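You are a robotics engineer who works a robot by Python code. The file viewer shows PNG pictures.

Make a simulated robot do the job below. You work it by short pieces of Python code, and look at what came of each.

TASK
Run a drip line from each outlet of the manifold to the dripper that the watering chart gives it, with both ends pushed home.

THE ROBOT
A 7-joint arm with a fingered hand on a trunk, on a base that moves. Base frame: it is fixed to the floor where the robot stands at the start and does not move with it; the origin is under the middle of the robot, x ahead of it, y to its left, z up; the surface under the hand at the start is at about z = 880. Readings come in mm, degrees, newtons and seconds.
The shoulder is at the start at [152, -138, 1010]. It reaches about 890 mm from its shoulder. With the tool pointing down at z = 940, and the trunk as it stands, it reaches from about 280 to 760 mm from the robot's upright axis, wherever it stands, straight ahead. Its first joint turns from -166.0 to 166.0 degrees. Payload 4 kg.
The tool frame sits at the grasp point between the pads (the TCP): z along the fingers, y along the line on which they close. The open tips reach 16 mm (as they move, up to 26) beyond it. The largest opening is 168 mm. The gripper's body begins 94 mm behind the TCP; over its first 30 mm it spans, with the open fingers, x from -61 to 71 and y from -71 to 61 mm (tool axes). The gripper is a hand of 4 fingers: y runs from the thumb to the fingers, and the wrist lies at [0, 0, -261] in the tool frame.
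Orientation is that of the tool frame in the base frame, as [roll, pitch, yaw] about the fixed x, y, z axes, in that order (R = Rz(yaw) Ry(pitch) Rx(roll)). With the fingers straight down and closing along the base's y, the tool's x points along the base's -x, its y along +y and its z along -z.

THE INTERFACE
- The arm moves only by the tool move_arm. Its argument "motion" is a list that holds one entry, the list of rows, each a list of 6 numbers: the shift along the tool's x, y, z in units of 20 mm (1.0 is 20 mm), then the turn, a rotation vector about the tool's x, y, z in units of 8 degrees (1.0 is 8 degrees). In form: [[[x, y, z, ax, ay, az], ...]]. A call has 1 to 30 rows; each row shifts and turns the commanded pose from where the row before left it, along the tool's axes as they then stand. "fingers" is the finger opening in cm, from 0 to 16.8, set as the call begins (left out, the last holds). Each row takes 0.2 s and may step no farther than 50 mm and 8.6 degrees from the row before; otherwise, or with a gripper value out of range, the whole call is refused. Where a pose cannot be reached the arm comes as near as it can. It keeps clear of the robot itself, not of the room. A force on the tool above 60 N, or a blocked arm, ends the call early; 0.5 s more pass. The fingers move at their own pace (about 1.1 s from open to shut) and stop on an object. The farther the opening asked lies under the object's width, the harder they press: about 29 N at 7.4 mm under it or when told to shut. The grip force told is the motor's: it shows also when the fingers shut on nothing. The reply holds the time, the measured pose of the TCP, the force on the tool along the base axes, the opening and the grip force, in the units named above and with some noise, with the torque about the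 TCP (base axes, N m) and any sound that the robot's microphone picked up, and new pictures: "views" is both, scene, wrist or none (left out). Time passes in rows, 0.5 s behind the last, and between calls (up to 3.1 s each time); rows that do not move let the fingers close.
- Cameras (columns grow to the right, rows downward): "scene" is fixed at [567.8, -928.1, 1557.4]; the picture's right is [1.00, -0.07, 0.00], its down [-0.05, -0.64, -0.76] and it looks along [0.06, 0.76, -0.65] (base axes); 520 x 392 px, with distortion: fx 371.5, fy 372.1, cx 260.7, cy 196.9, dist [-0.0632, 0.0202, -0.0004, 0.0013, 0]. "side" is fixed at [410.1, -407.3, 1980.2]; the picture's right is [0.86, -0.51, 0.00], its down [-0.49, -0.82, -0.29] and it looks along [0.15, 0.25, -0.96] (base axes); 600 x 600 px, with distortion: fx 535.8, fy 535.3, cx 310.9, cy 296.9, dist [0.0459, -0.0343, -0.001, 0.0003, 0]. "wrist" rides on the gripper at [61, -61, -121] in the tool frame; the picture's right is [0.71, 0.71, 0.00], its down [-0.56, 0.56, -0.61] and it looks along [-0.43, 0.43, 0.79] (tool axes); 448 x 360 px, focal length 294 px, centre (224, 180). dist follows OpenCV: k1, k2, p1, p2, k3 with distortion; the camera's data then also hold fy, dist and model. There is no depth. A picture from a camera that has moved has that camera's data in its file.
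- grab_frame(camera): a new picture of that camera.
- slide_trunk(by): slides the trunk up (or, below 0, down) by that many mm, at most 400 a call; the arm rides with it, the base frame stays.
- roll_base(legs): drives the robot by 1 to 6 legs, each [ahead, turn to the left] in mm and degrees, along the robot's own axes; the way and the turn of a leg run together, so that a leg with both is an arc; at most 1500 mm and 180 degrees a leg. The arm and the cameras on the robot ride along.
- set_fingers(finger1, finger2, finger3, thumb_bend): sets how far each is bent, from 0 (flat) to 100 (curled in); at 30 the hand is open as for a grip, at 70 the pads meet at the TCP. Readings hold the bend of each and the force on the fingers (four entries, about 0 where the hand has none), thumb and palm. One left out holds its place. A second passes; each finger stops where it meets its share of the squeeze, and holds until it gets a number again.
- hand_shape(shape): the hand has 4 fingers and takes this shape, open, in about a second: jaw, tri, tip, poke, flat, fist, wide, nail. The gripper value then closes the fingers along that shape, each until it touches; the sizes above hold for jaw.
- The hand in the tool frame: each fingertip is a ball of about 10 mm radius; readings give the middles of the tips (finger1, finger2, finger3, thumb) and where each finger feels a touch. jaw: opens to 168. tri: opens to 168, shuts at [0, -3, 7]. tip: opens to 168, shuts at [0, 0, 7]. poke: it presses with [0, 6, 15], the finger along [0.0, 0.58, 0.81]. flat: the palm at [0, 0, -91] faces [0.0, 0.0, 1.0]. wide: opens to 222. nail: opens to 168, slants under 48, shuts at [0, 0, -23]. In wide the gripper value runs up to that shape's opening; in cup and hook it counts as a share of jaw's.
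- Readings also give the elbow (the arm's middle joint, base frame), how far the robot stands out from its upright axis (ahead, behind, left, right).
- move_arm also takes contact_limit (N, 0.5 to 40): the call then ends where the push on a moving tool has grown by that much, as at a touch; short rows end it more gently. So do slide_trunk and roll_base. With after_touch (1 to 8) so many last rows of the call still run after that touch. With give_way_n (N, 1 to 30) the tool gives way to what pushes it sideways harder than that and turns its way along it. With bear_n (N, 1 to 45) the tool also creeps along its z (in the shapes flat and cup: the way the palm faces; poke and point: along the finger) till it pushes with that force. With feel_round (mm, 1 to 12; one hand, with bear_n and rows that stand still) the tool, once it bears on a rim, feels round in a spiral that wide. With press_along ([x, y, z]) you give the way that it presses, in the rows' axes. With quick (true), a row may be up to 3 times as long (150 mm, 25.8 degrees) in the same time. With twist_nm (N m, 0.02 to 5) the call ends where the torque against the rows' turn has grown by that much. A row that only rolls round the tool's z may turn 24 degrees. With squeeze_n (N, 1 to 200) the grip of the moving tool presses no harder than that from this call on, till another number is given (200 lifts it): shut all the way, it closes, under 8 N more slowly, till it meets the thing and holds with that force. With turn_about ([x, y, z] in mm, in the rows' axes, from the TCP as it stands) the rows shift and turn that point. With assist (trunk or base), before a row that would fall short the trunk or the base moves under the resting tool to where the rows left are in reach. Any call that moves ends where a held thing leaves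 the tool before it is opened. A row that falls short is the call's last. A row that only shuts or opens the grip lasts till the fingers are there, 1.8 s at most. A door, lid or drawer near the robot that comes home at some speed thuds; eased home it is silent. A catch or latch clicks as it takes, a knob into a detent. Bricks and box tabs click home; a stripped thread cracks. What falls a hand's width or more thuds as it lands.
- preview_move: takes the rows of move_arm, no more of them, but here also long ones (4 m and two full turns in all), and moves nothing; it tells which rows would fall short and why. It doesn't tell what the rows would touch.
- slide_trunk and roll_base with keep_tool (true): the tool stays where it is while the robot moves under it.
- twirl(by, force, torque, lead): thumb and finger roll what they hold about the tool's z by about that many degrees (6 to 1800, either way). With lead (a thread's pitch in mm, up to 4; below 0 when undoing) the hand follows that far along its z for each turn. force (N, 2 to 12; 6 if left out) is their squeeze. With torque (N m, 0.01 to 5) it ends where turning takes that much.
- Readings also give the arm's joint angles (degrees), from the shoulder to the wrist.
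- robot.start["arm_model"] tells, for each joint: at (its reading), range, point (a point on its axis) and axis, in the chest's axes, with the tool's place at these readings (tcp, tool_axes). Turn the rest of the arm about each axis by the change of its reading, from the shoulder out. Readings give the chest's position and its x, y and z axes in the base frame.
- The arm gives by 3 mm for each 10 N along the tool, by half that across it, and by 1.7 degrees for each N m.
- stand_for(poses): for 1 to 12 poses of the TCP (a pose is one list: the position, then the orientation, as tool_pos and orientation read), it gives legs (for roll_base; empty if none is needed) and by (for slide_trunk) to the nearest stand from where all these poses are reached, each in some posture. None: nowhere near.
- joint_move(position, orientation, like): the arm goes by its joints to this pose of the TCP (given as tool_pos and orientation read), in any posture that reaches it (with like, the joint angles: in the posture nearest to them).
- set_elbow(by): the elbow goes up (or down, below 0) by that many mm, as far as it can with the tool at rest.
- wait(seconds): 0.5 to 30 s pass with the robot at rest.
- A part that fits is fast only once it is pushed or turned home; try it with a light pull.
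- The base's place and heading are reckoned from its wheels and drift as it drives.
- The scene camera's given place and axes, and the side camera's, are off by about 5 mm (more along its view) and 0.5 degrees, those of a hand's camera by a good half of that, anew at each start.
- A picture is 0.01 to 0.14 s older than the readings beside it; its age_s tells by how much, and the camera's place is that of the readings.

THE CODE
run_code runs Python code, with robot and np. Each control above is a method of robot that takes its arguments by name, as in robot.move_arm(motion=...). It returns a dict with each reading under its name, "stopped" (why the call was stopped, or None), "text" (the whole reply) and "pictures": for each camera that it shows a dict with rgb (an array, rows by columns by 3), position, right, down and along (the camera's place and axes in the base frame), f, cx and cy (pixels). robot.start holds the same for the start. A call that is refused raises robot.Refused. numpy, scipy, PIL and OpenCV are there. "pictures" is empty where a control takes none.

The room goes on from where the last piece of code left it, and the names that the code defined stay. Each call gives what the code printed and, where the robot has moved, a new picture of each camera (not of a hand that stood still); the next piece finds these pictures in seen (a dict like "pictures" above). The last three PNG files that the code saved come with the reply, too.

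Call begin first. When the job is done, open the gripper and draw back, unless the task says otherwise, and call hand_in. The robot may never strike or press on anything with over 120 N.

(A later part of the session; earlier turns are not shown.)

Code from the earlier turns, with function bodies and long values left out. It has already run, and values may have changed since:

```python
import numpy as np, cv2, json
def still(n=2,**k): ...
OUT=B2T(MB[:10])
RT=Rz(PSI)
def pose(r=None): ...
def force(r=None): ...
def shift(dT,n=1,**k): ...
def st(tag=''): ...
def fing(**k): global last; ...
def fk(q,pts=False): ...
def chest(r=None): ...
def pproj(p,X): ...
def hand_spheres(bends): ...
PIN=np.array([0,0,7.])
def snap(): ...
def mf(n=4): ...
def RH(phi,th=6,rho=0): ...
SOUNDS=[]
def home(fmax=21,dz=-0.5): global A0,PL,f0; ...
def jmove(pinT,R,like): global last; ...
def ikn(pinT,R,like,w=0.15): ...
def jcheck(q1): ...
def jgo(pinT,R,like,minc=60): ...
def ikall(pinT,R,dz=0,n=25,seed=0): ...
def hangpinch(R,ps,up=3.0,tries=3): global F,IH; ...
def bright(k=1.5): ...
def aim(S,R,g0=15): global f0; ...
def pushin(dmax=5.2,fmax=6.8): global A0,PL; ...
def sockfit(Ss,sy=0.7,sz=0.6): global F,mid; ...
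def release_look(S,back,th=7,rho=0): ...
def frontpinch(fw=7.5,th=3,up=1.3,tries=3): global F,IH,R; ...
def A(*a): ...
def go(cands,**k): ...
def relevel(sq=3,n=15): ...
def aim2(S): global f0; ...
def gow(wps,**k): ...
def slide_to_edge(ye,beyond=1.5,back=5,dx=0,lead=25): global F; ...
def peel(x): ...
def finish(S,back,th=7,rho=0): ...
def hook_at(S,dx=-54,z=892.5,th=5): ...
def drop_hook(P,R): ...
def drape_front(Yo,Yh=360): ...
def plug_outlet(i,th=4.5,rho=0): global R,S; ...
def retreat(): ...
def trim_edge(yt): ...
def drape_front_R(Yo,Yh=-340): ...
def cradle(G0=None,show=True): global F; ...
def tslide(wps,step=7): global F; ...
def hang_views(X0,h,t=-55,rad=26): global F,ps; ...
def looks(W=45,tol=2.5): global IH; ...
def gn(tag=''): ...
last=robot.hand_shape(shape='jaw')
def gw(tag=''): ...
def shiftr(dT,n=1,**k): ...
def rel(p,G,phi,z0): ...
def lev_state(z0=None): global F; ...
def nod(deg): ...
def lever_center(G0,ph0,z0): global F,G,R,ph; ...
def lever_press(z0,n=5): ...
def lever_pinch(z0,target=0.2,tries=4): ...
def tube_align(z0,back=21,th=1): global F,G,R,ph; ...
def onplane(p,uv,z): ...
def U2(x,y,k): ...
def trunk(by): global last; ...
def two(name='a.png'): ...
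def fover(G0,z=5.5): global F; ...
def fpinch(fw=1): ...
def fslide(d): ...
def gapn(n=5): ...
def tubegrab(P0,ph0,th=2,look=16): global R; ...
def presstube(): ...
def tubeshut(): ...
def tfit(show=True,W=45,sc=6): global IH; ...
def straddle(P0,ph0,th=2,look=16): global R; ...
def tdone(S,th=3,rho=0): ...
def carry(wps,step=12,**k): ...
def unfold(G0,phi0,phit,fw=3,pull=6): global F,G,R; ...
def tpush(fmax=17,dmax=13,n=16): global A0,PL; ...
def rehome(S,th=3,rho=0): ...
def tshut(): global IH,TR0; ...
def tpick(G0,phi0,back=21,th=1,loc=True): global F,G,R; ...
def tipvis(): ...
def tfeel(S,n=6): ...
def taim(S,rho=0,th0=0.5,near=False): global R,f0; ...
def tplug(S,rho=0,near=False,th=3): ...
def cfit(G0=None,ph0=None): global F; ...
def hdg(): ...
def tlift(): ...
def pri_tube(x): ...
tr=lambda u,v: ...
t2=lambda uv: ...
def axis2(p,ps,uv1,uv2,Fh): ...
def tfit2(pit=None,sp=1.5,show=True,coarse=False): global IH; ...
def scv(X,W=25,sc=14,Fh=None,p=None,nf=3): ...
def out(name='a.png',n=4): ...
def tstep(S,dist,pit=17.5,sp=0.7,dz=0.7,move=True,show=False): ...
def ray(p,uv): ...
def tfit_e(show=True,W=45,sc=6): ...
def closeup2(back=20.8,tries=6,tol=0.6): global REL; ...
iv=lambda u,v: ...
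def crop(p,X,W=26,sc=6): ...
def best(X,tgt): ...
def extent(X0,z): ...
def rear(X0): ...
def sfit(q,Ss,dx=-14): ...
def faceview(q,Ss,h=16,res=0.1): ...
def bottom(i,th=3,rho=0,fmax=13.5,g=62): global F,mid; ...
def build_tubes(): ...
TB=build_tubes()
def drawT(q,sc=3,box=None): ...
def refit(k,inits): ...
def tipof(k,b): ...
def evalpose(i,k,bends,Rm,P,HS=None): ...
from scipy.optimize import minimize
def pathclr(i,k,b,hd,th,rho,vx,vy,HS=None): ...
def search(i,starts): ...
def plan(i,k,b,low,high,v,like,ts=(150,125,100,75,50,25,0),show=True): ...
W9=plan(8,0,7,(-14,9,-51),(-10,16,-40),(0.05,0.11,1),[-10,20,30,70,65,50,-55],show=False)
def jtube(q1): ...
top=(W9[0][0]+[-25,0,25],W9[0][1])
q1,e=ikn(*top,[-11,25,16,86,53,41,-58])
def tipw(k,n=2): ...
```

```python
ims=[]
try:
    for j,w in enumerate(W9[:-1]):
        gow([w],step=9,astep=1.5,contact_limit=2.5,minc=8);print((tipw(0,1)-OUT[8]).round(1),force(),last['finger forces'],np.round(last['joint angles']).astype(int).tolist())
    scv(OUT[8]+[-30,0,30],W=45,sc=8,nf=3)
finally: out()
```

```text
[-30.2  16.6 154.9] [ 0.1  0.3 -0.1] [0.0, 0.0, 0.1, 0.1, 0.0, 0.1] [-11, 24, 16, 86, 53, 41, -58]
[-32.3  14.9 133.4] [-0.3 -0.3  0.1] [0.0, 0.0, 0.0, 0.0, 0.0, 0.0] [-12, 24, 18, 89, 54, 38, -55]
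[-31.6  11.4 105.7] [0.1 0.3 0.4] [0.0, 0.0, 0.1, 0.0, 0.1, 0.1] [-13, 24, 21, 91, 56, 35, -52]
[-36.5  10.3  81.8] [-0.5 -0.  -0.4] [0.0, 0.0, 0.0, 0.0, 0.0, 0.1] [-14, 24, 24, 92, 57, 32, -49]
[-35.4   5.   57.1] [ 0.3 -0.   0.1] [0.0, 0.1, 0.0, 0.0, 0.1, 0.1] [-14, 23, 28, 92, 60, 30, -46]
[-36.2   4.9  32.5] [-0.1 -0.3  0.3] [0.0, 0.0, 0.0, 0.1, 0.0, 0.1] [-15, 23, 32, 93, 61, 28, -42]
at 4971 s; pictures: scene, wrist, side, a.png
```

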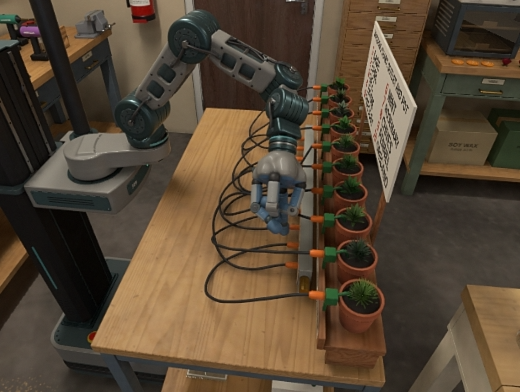

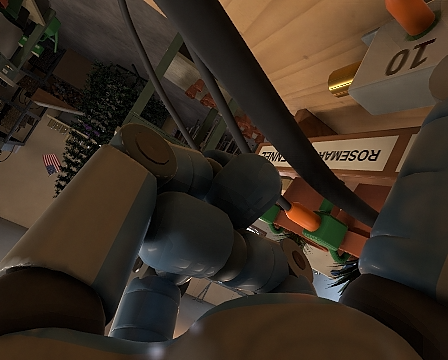

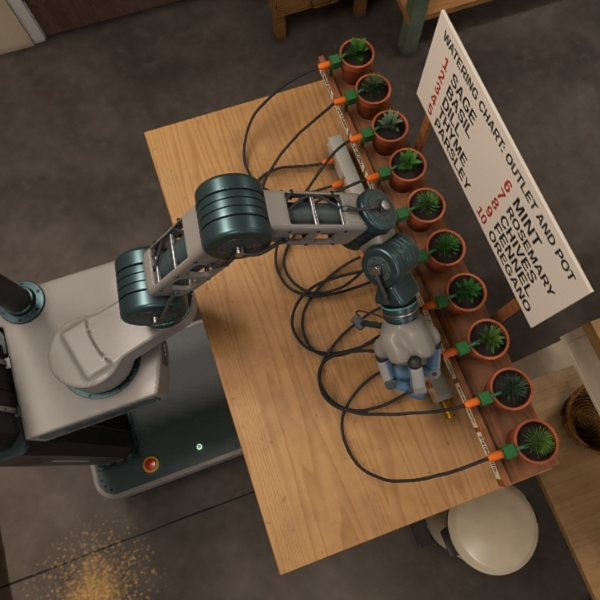

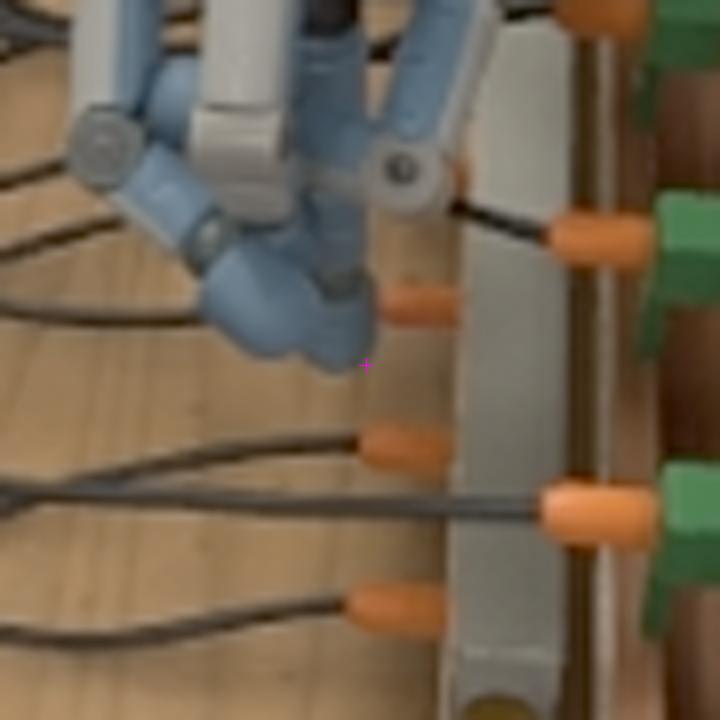

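```python
def tipgo(k,X,Rm,**kw):
    t_=np.array(last['fingertips'])[k];kw.setdefault('contact_limit',2.5);return gow([(np.array(X,float)-Rm@t_+Rm@PIN,Rm)],step=kw.pop('step',4),astep=1.5,minc=kw.pop('minc',2),**kw)
def touchinfo(k,O):
    still(1);tp,Rr=pose();c=(last.get('touch') or [None]*4)[k];t_=np.array(last['fingertips'])[k]
    print('   tip',(tp+Rr@t_-O).round(1),'touch',None if not c else ((tp+Rr@np.array(c)-O).round(1),(Rr@(np.array(c)-t_)).round(1)),'F',force(),'ff',last['finger forces'][k],'b',last['bend'][k])
    return None if not c else tp+Rr@np.array(c)
ims=[];R9=W9[-1][1];O=OUT[8]
try:
    tipgo(0,O+[-24,0,24],R9);touchinfo(0,O);scv(O+[-25,0,10],W=22,sc=14,nf=4);f0=mf(3)
    for j in range(10):
        shift([0,0,-1.5],n=2);f=mf(2)-f0
        if f[2]>0.8 or last['finger forces'][0]>0.8: break
    print(j,f);touchinfo(0,O);touchinfo(0,O);scv(O+[-25,0,10],W=22,sc=14,nf=4)
finally: out()
```

```text
tip [-24.5  -0.9  23.1] touch None F [ 0.1  0.5 -0.2] ff 0.0 b 7.0
8 [-0.6  0.3  0.9]
   tip [-23.6   3.   10.1] touch (array([-21.8,   0. ,   2.9]), array([ 1.8, -3. , -7.2])) F [-0.2  0.7  0.5] ff 1.0 b 3.0
   tip [-23.6   2.7  10.1] touch (array([-21.9,  -0.5,   3.6]), array([ 1.7, -3.2, -6.5])) F [-0.3  0.5  1. ] ff 1.0 b 4.0
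at 4986 s; pictures: scene, wrist, side, a.png
```

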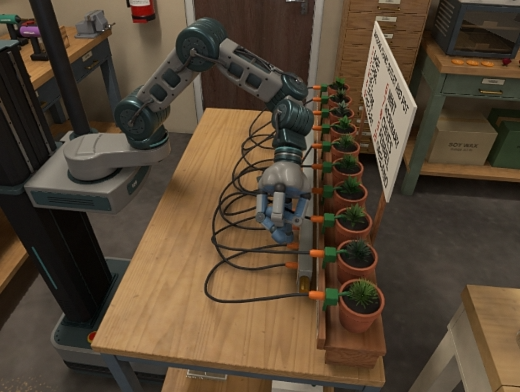

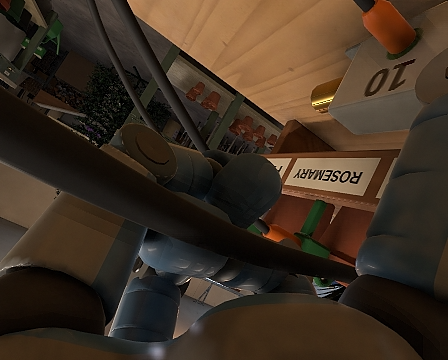

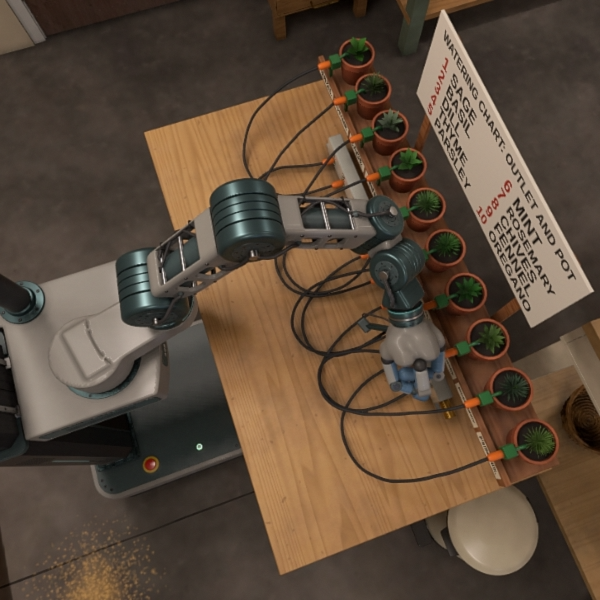

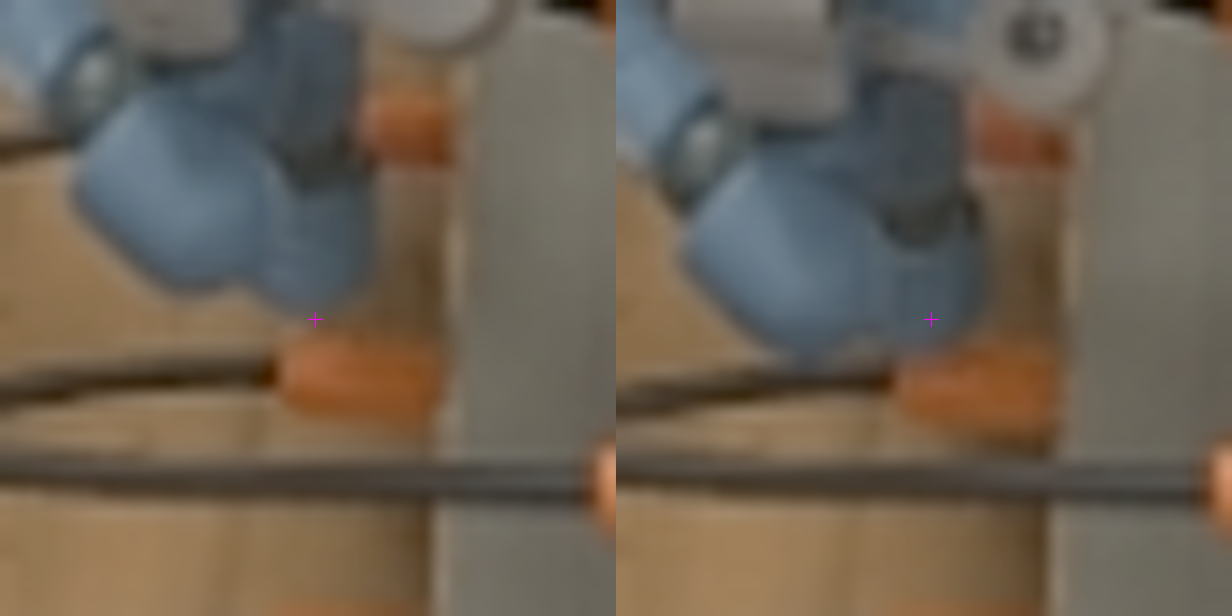

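```python
def fpush(k,O,fmax,n=14,step=1.5,flat=6):
    a0=None
    for j in range(n):
        shift([step,0,0],n=2);f=mf(2)-f0;tp,Rr=pose();t_=np.array(last['fingertips'])[k];c=(last.get('touch') or [None]*4)[k];X=tp+Rr@t_-O
        print('  ',j,'tip',X.round(1),'F',f.round(1),'n',None if not c else (Rr@(np.array(c)-t_)).round(1),'b',last['bend'][k])
        if -f[0]>fmax or np.linalg.norm(f[1:])>flat or X[0]>-26: break
    return f
ims=[]
try:
    shift([0,0,6],n=3);fing(finger1=0);tipgo(0,O+[-41,3,14],R9);f0=mf(3);tipgo(0,O+[-41,2.5,5],R9,step=2.5);touchinfo(0,O);scv(O+[-25,0,10],W=22,sc=14,nf=4)
    f=fpush(0,O,4.5);scv(O+[-25,0,10],W=22,sc=14,nf=4)
finally: out()
```

```text
tip [-40.6   3.9   6.8] touch None F [-0.   0.1  0.5] ff 0.0 b 7.0
   0 tip [-40.1   2.4   5.1] F [0.1 0.4 0.3] n None b 7.0
   1 tip [-39.8   2.4   6.1] F [-0.1 -0.3 -0.3] n None b 7.0
   2 tip [-37.5   9.    5.9] F [ 0.2 -0.1 -0.5] n None b 0.0
   3 tip [-35.4   9.    5.8] F [ 0.4 -0.2  0.1] n None b 0.0
   4 tip [-32.5   7.9   5.9] F [ 0.4 -0.1 -0. ] n None b 0.0
   5 tip [-32.1   8.5   6. ] F [ 0.3 -0.1  0. ] n None b 0.0
   6 tip [-30.    9.1   5.7] F [ 0.3 -0.4 -0.2] n None b 0.0
   7 tip [-29.1  10.5   4.9] F [-0.1  0.1 -0.2] n None b 0.0
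   8 tip [-27.2   9.1   5.3] F [-0.4  0.7  0.6] n [ 3.5 -6.3 -5.1] b 0.0
   9 tip [-26.4   8.2   4.7] F [-0.7  0.9  0.3] n [ 4.  -5.9 -4.4] b 0.0
   10 tip [-24.7  12.    3.8] F [-0.9  1.5  0.8] n None b 0.0
at 5005 s; pictures: scene, wrist, side, a.png
```

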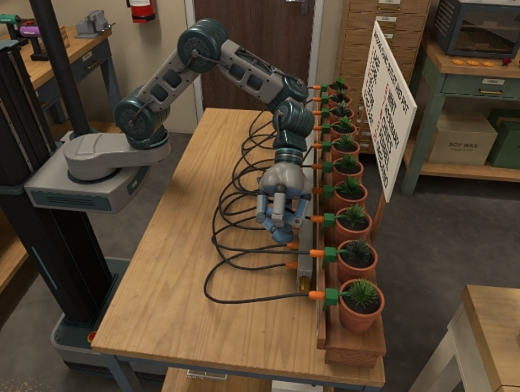

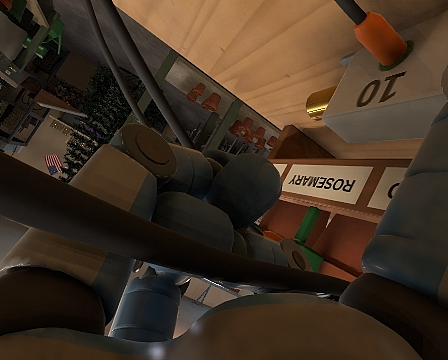

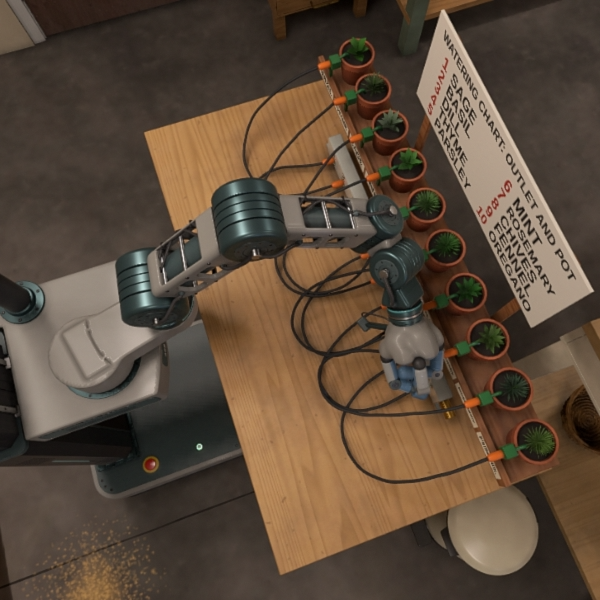

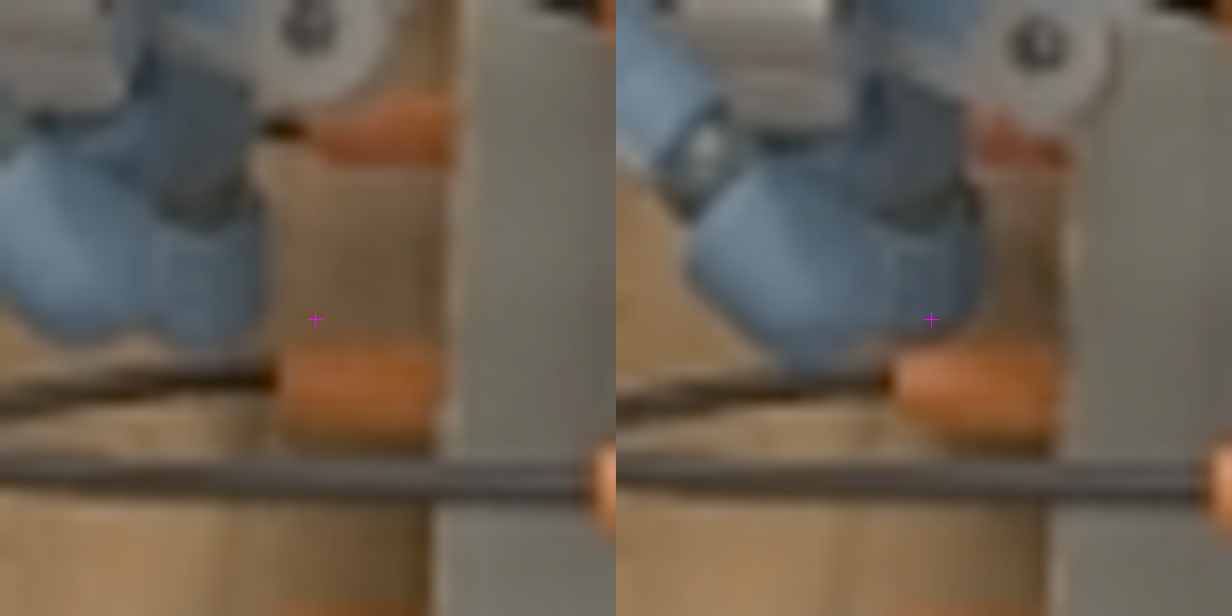

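```python
ims=[]
try:
    shift([-16,0,1],n=6);touchinfo(0,O)
    tipgo(0,O+[-41,2,2],R9,step=2);e=O+[-41,1.5,1.8]-tipw(0,3);print(e);shift(0.7*e,n=2);touchinfo(0,O);f0=mf(3);scv(O+[-25,0,10],W=22,sc=14,nf=4)
    f=fpush(0,O,5);scv(O+[-25,0,10],W=22,sc=14,nf=4)
finally: out()
```

```text
tip [-40.7   6.1   5.8] touch None F [0.  0.  0.1] ff 0.0 b 3.0
[-1.5 -4.3 -0.2]
   tip [-40.7   1.8   2.2] touch None F [ 0.7  1.2 -0.3] ff 0.0 b 0.0
   0 tip [-40.9   1.8   2.3] F [ 0.1 -0.   0.4] n None b 0.0
   1 tip [-40.3   4.4   3.2] F [-1.5 -0.5 -0.4] n None b 0.0
   2 tip [-39.1   2.7   2.8] F [-2.7 -0.3  0. ] n None b 1.0
   3 tip [-38.3   1.8   2.3] F [-3.9 -0.3  0.5] n None b 1.0
   4 tip [-39.1   1.4   1.3] F [-4.6 -0.7  0.6] n None b 1.0
   5 tip [-36.5   3.7   2.1] F [-5.4  0.3  0.8] n None b 1.0
at 5017 s; pictures: scene, wrist, side, a.png
```

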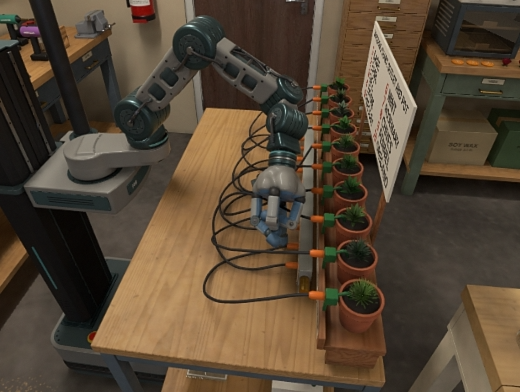

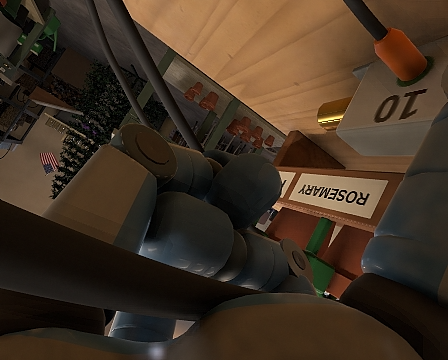

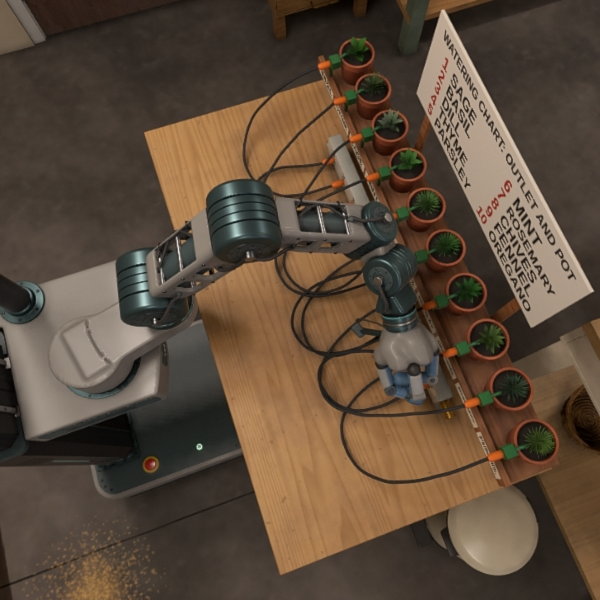

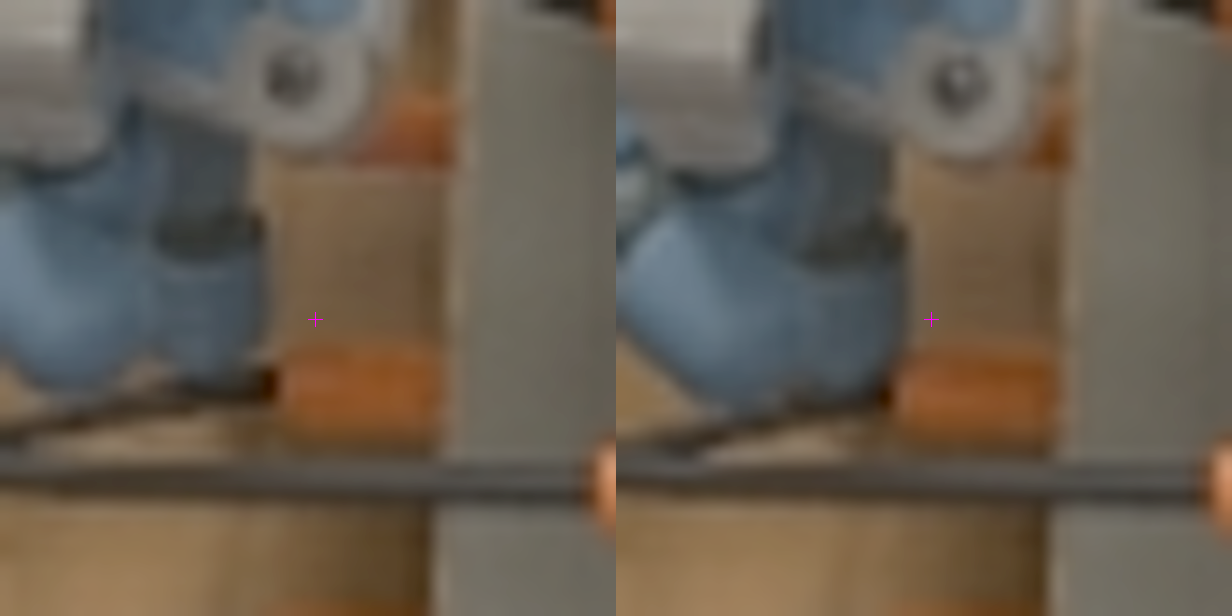

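```python
Ms=[];Fs=[]
for _ in range(4): still(2);Ms.append(RT.T@np.array(last['moment']));Fs.append(force())
M_=np.mean(Ms,0);F_=np.mean(Fs,0);tp,Rr=pose();r_=Rr@np.array(last['fingertips'])[0]
print('F',F_,'M',np.round(M_,2).tolist(),'M if at the tip',np.round(np.cross(r_/1000,F_),2).tolist(),last['finger forces'],last.get('touch'))
```

```text
F [-4.9  1.5  0.2] M [0.19, 0.44, 0.41] M if at the tip [0.15, 0.43, 0.47] [0.0, 0.0, 0.0, 0.1, 0.0, 0.0] None
at 5019 s; pictures: scene, wrist, side
```

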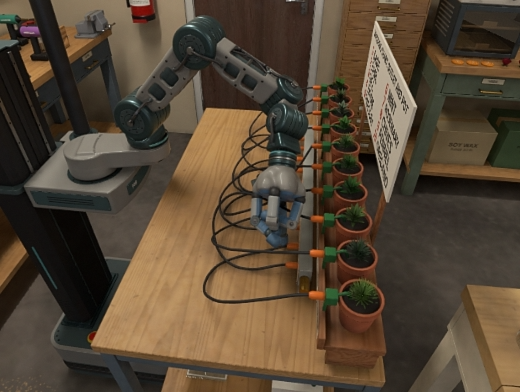

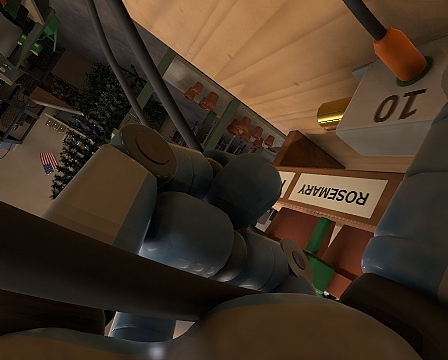

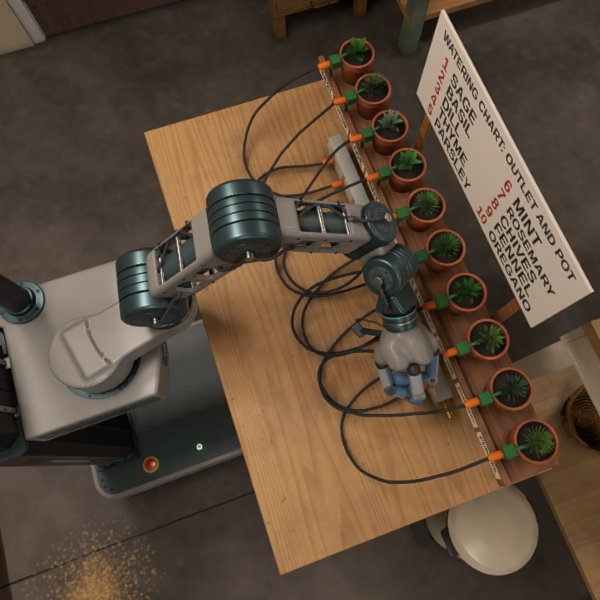

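```python
ims=[]
try:
    scv(O+[-25,0,10],W=22,sc=14,nf=6);f=fpush(0,O,13,n=12,flat=5);scv(O+[-25,0,10],W=22,sc=14,nf=6)
    shift([-min(22,3-f[0]*1.25),0,0],n=8);touchinfo(0,O);scv(O+[-25,0,10],W=22,sc=14,nf=6);print(SOUNDS[-1:])
finally: out()
```

```text
0 tip [-35.2   3.2   0.5] F [-6.1  0.1  0.6] n None b 1.0
   1 tip [-34.8   3.4   0.4] F [-6.  -0.   0.7] n None b 1.0
   2 tip [-32.6   2.5   1.8] F [-5.4  0.3  1. ] n [ 5.9 -4.7 -2.4] b 0.0
   3 tip [-28.5   7.1  -0. ] F [-3.2 -0.3  1.4] n [ 3.8 -6.  -2.6] b 0.0
   4 tip [-27.3   5.8   2. ] F [-3.3 -0.3  1. ] n [ 3.4 -5.4 -2.4] b 0.0
   5 tip [-25.8   6.5   2. ] F [-4.1  0.3  1.8] n [ 3.  -5.6 -2.6] b 0.0
   tip [-30.1   7.9   1.3] touch (array([-26.5,   1.5,  -2.4]), array([ 3.6, -6.4, -3.7])) F [0.3 1.  1.4] ff 0.7 b 0.0
[(4710.2, 'heard: snap')]
at 5029 s; pictures: scene, wrist, side, a.png
```

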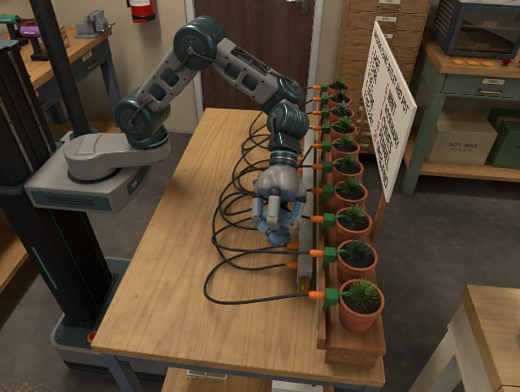

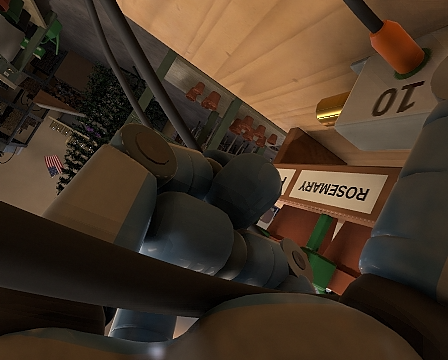

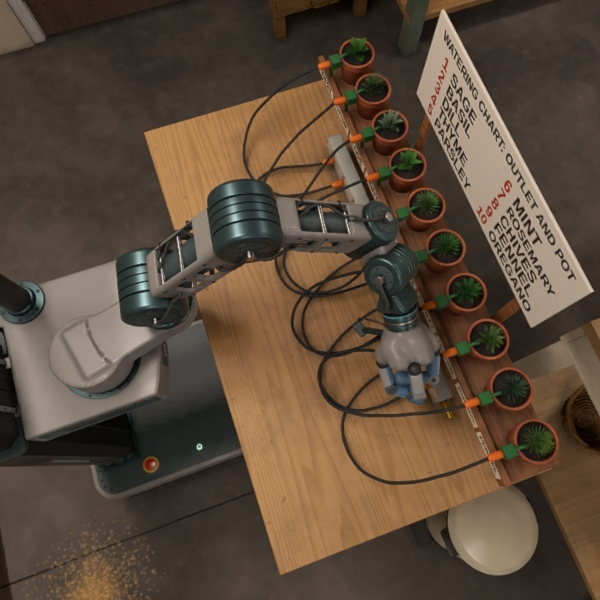

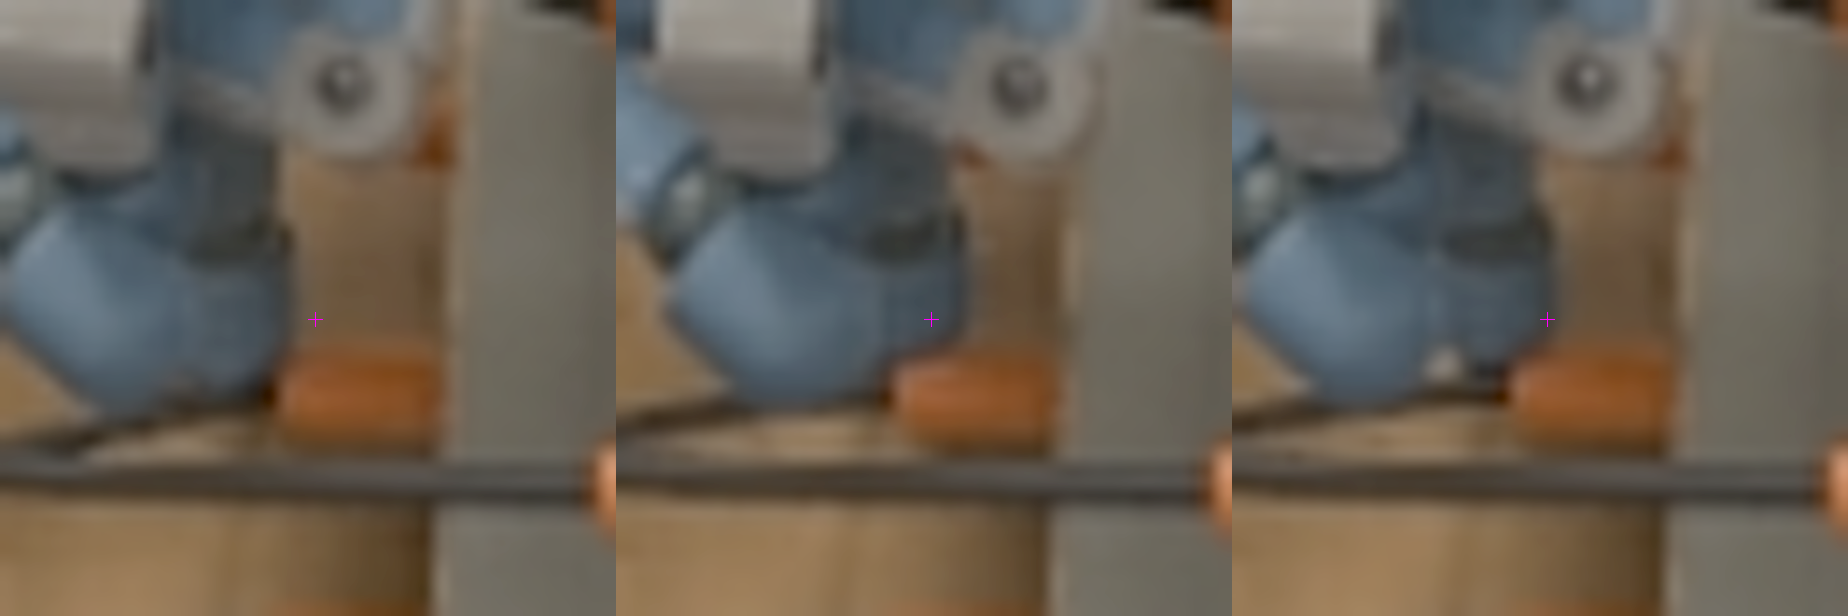

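```python
ims=[]
try:
    shift([-8,4,8],n=5);gow([W9[-2]],step=6,astep=1.5,contact_limit=2.5,minc=5);touchinfo(0,O);scv(O+[-25,0,10],W=22,sc=14,nf=8)
    for w in W9[-3::-1]: gow([w],step=9,astep=1.5,contact_limit=2.5,minc=8)
    scv(O+[-25,0,10],W=22,sc=14,nf=8);st()
finally: out()
```

```text
tip [-34.3  13.   31.4] touch None F [-0.5 -0.2  0.4] ff 0.0 b 0.0
 pin [ 709.3 -287.9 1127.3] F [-0.5 -0.6  0.6] bend [0.0, 100.0, 89.0, 85.0] ff [0.0, 0.0, 0.0, 0.1, 0.0, 0.1] j [-9, 22, 15, 87, 53, 41, -58] chest 1099.4
at 5039 s; pictures: scene, wrist, side, a.png
```

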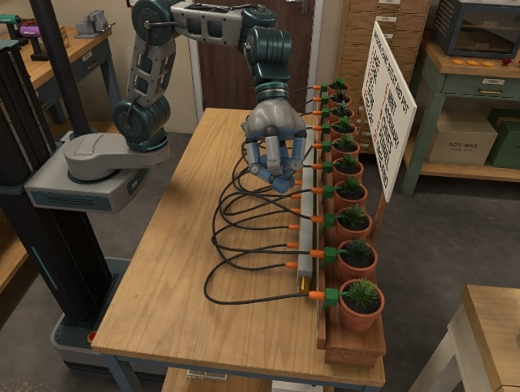

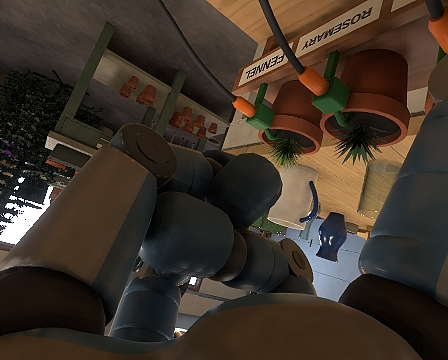

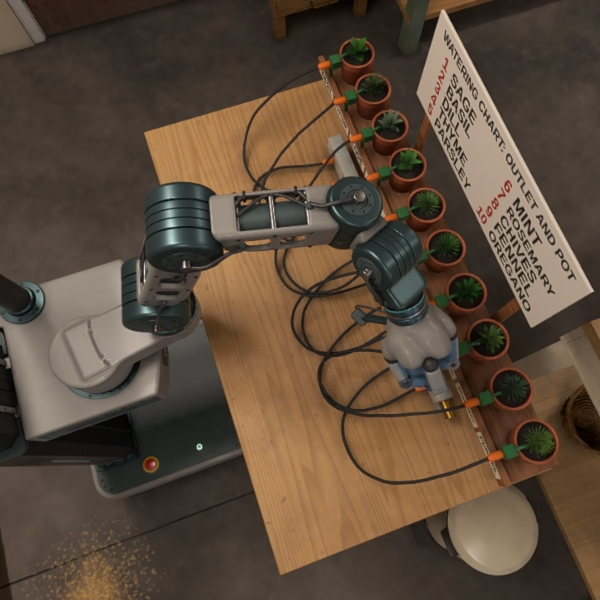

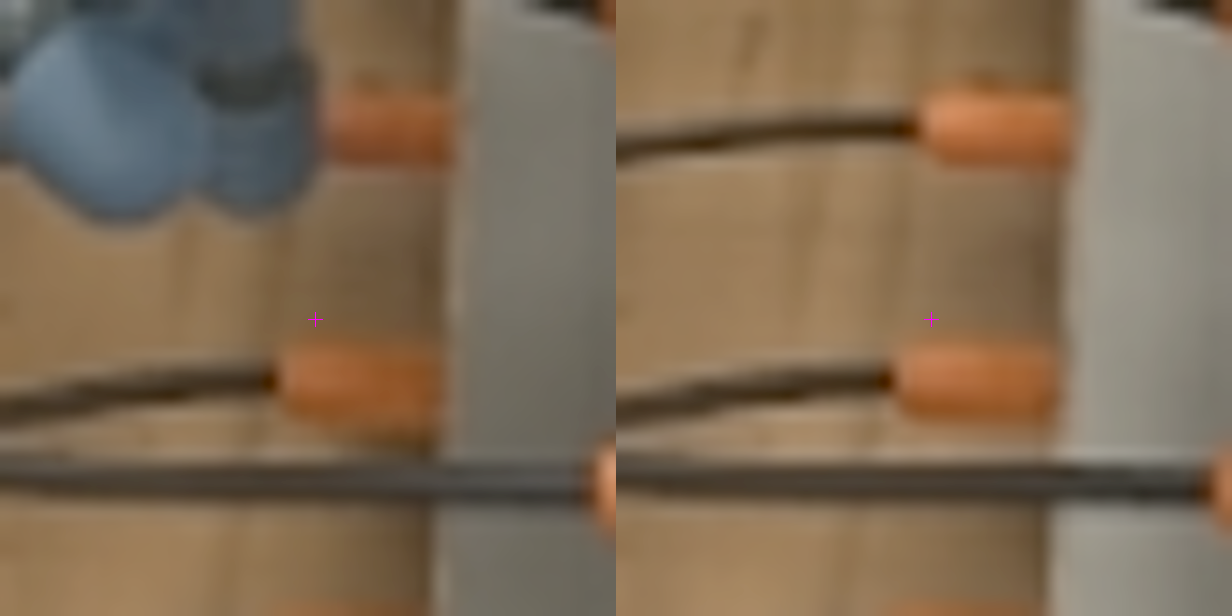

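```python
ims=[]
try:
    for w in W9[1:-1]: gow([w],step=9,astep=1.5,contact_limit=2.5,minc=8)
    tipgo(0,O+[-21,-2.3,21],R9);e=O+[-21,-2.3,20]-tipw(0,3);shift(0.8*e,n=2);f0=mf(3)
    for j in range(10):
        shift([0,0,-1.3],n=2);f=mf(2)-f0
        if f[2]>0.7 or last['finger forces'][0]>0.7: break
    print(j,f)
    for j in range(3): touchinfo(0,O)
    scv(O+[-25,0,10],W=22,sc=14,nf=4)
finally: out()
```

```text
6 [-0.3  0.3  1.3]
   tip [-21.1  -2.6  12.1] touch (array([-21.4,  -0.2,   3.2]), array([-0.3,  2.3, -8.9])) F [ 0.3 -0.1  0.7] ff 1.1 b 0.0
   tip [-21.1  -2.6  12.1] touch (array([-21.8,  -1.4,   2.9]), array([-0.7,  1.1, -9.2])) F [-0.1  0.   0.8] ff 1.2 b 0.0
   tip [-21.1  -2.6  12.1] touch (array([-21.1,  -1.2,   3.1]), array([ 0. ,  1.3, -9. ])) F [-0.1  0.3  1.2] ff 1.1 b 0.0
at 5058 s; pictures: scene, wrist, side, a.png
```

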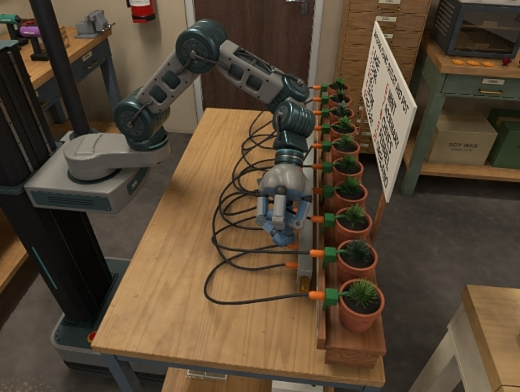

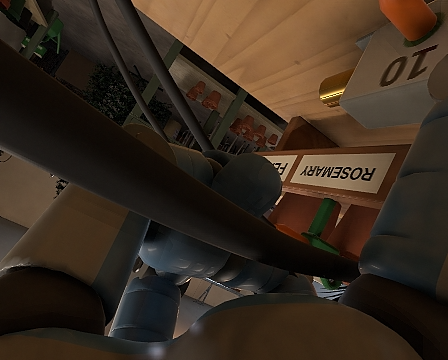

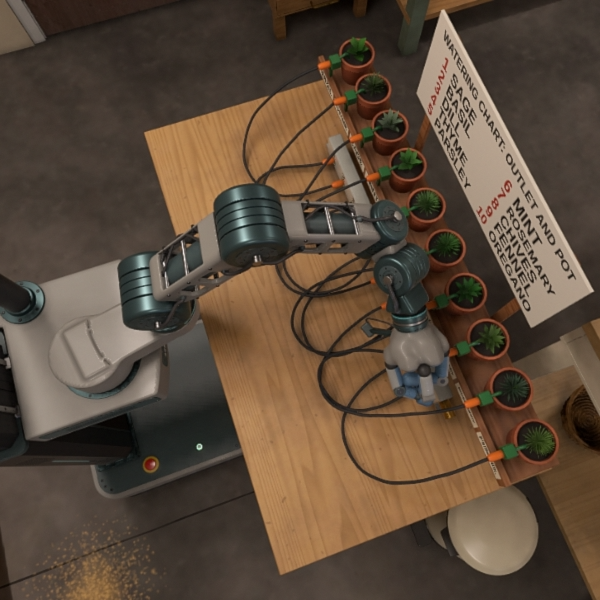

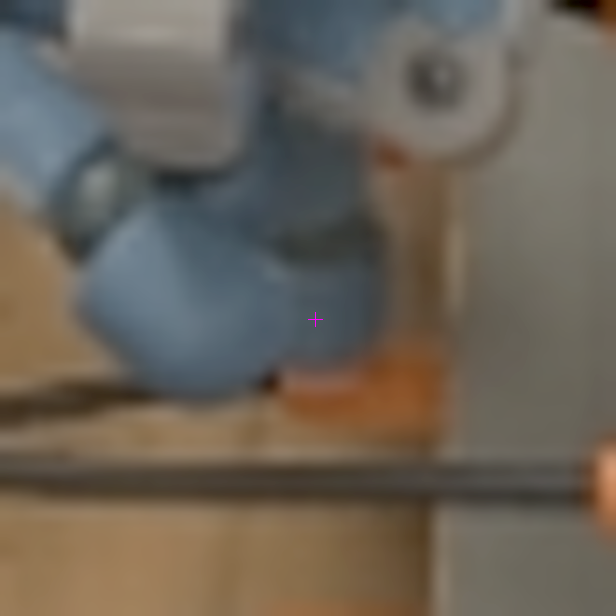

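```python
ims=[]
try:
    shift([0,2,3.5],n=3);shift([-20,0,0],n=6);f0=mf(3);touchinfo(0,O)
    shift([0,0,-11],n=8);touchinfo(0,O);scv(O+[-25,0,10],W=22,sc=14,nf=4)
    f=fpush(0,O,13,n=20,flat=6);scv(O+[-25,0,10],W=22,sc=14,nf=6)
    shift([-min(22,4-f[0]*1.25),0,0],n=8);shift([0,0,12],n=5);touchinfo(0,O);scv(O+[-25,0,10],W=22,sc=14,nf=6);print(SOUNDS[-1:])
finally: out()
```

```text
tip [-41.    0.1  14.5] touch None F [-0.3  0.1  0.5] ff 0.0 b 0.0
   tip [-41.8   0.9   4.2] touch None F [ 0.9 -0.4  1.5] ff 0.0 b 0.0
   0 tip [-41.4  -1.6   4.2] F [-0.2  0.   1.1] n None b 0.0
   1 tip [-41.3  -0.2   3.2] F [-2.3  0.   1.2] n None b 0.0
   2 tip [-39.3  -1.2   3.2] F [-2.9  0.1  1.5] n None b 0.0
   3 tip [-38.9  -1.6   3.4] F [-2.8  0.2  1.2] n None b 0.0
   4 tip [-39.3  -1.1   3.1] F [-3.6  0.3  1.7] n None b 0.0
   5 tip [-37.5  -0.9   3.8] F [-4.5  0.6  1.5] n None b 0.0
   6 tip [-37.   -0.6   2.9] F [-4.7  0.6  1.2] n None b 0.0
   7 tip [-36.2  -0.6   3.7] F [-5.1  0.9  1.6] n None b 0.0
   8 tip [-32.7   1.3   2.6] F [-4.6  1.   1.7] n [ 6.  -1.2 -4.2] b 0.0
   9 tip [-31.9   1.1   2.8] F [-4.8  0.7  2.4] n [ 5.9 -3.  -4.9] b 0.0
   10 tip [-29.8   1.4   6.1] F [-4.7  1.2  2.9] n [ 4.2 -3.7 -5.8] b 0.0
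   11 tip [-29.5   1.2   5.8] F [-5.5  0.8  3.1] n [ 4.4 -3.5 -6.6] b 0.0
   12 tip [-28.2   2.3   3.5] F [-5.9  1.2  3.5] n [ 4.5 -2.2 -5.7] b 0.0
   13 tip [-28.    3.3   5.7] F [-6.2  1.2  4.6] n [ 3.7 -4.  -6.5] b 0.0
   14 tip [-26.6   4.1   6.4] F [-7.2  1.1  5.4] n [ 4.1 -2.8 -6.4] b 0.0
   15 tip [-26.2   2.8   6.1] F [-8.1  1.6  4.9] n [ 4.4 -3.7 -6.1] b 0.0
   16 tip [-20.3   4.8   5.1] F [-4.4  2.   5.8] n [ 1.1 -4.1 -5.9] b 0.0
   tip [-26.1  -0.9  14.4] touch None F [ 0.5 -0.4 -0.2] ff 0.1 b 0.0
[(4710.2, 'heard: snap')]
at 5087 s; pictures: scene, wrist, side, a.png
```

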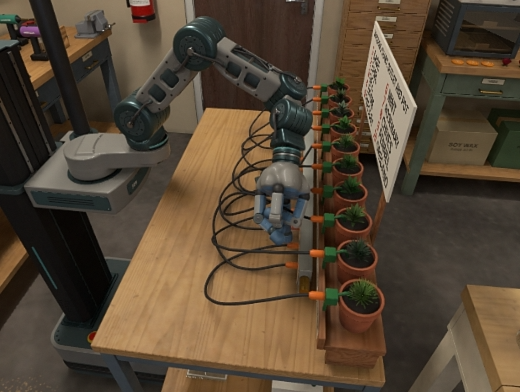

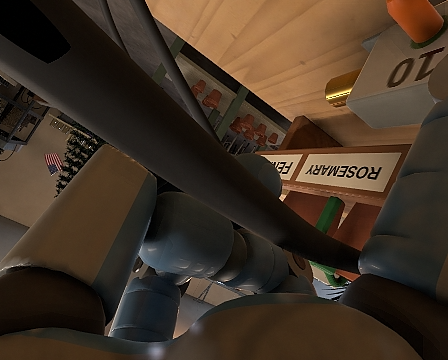

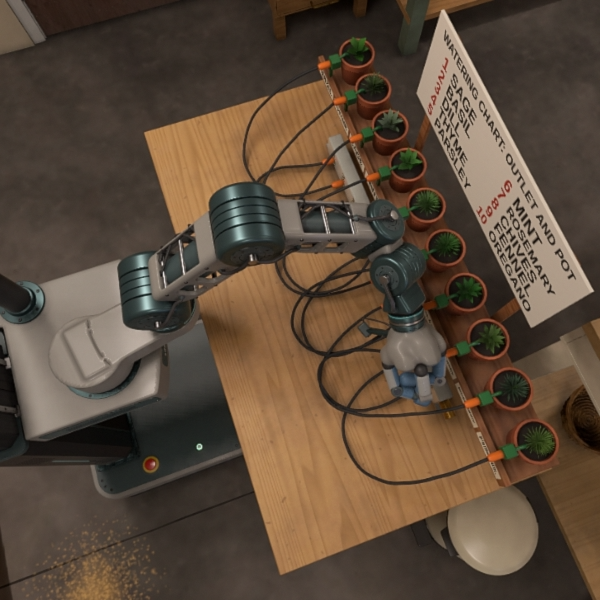

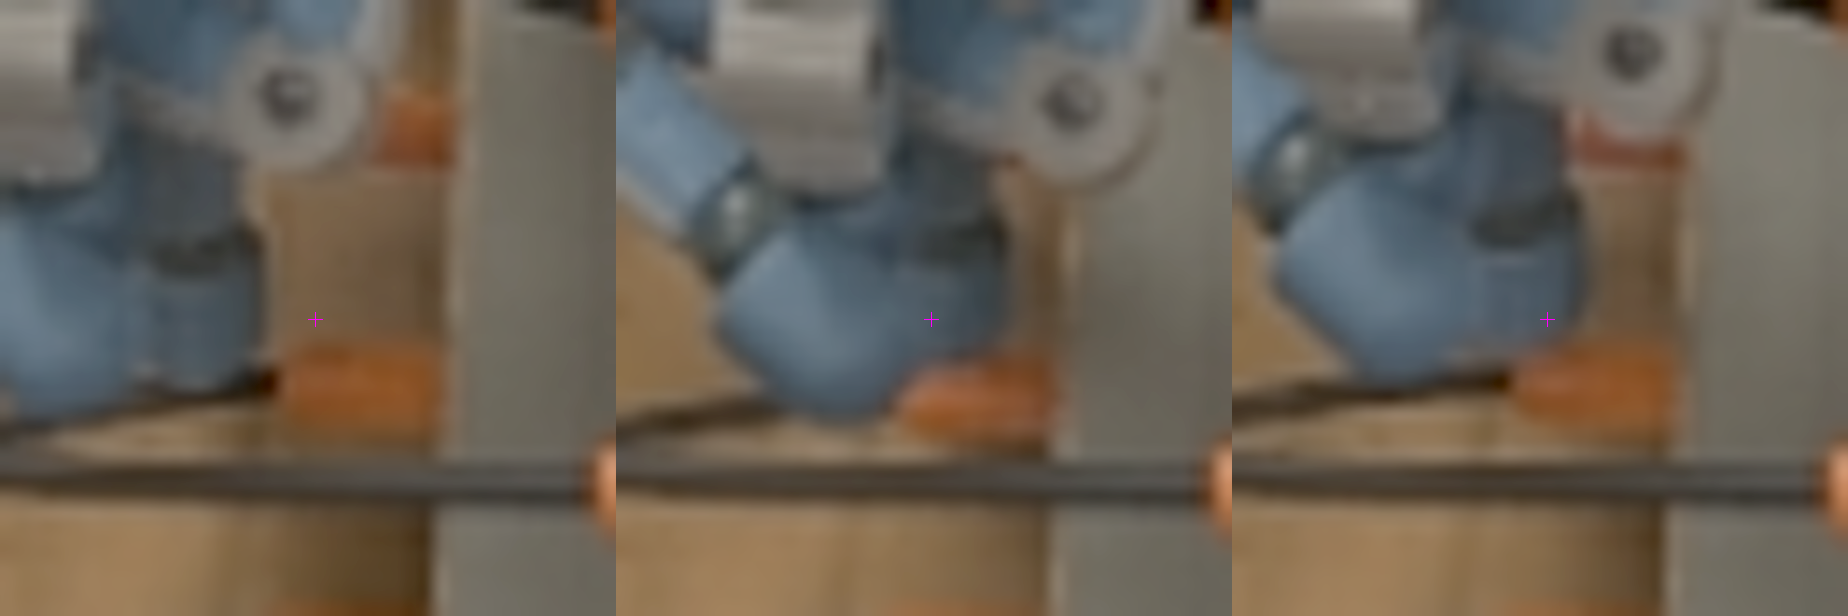

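```python
ims=[]
shift([-8,3,6],n=4)
for w in W9[-2::-1]: gow([w],step=9,astep=1.5,contact_limit=2.5,minc=5)
go([(W9[0][0]+[-30,0,20],RH(-8,14,-30)),(A(680,-250,1145),RH(0,8,-5))],step=12,astep=3,contact_limit=3)
fing(thumb_bend=0);fing(finger1=45,finger3=45);robot.wait(seconds=1);still(1);st()
def outlets(ys=(-210,-150)):
    Q=[]
    for y in ys:
        go([(A(715,y,1100),RH(0,8,0))],step=20,contact_limit=3);q=snap();Q.append(q);row=[]
        for i in range(10):
            c=pproj(q,OUT[i]+[-14,0,0])
            if 20<c[0]<290 and 16<c[1]<165:
                try: Fq=sfit(q,OUT[i])
                except Exception as e: Fq=None
                if Fq: row.append('o%d %.1f (y %.1f r %.2f n %d)'%(i+1,Fq['G'][0]-OUT[i][0],Fq['G'][1]-OUT[i][1],Fq['rms'],Fq['n']))
                im=crop(q,OUT[i]+[-6,0,0],W=21,sc=8)
                if im is not None: cv2.putText(im,'o%d'%(i+1),(5,22),0,0.8,(0,255,255),2);ims.append(im)
        print(y,' | '.join(row))
    return Q
Q=outlets((-190,-140));out(n=6)
```

```text
pin [ 679.4 -251.3 1145.3] F [ 0.  -0.1 -0.1] bend [42.0, 100.0, 45.0, 0.0] ff [0.0, 0.1, 0.0, 0.0, 0.0, 0.0] j [10, 21, 12, 73, 2, 86, -33] chest 1098.9  
-190 o8 -11.5 (y -0.5 r 0.29 n 70) | o9 -12.1 (y -0.6 r 0.36 n 66) | o10 -12.4 (y -0.1 r 0.34 n 40)
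-140 o8 -12.1 (y -0.4 r 0.36 n 70) | o9 -12.6 (y -0.4 r 0.33 n 56) | o10 -13.7 (y -1.0 r 0.39 n 53)
at 5110 s; pictures: scene, wrist, side, a.png
```

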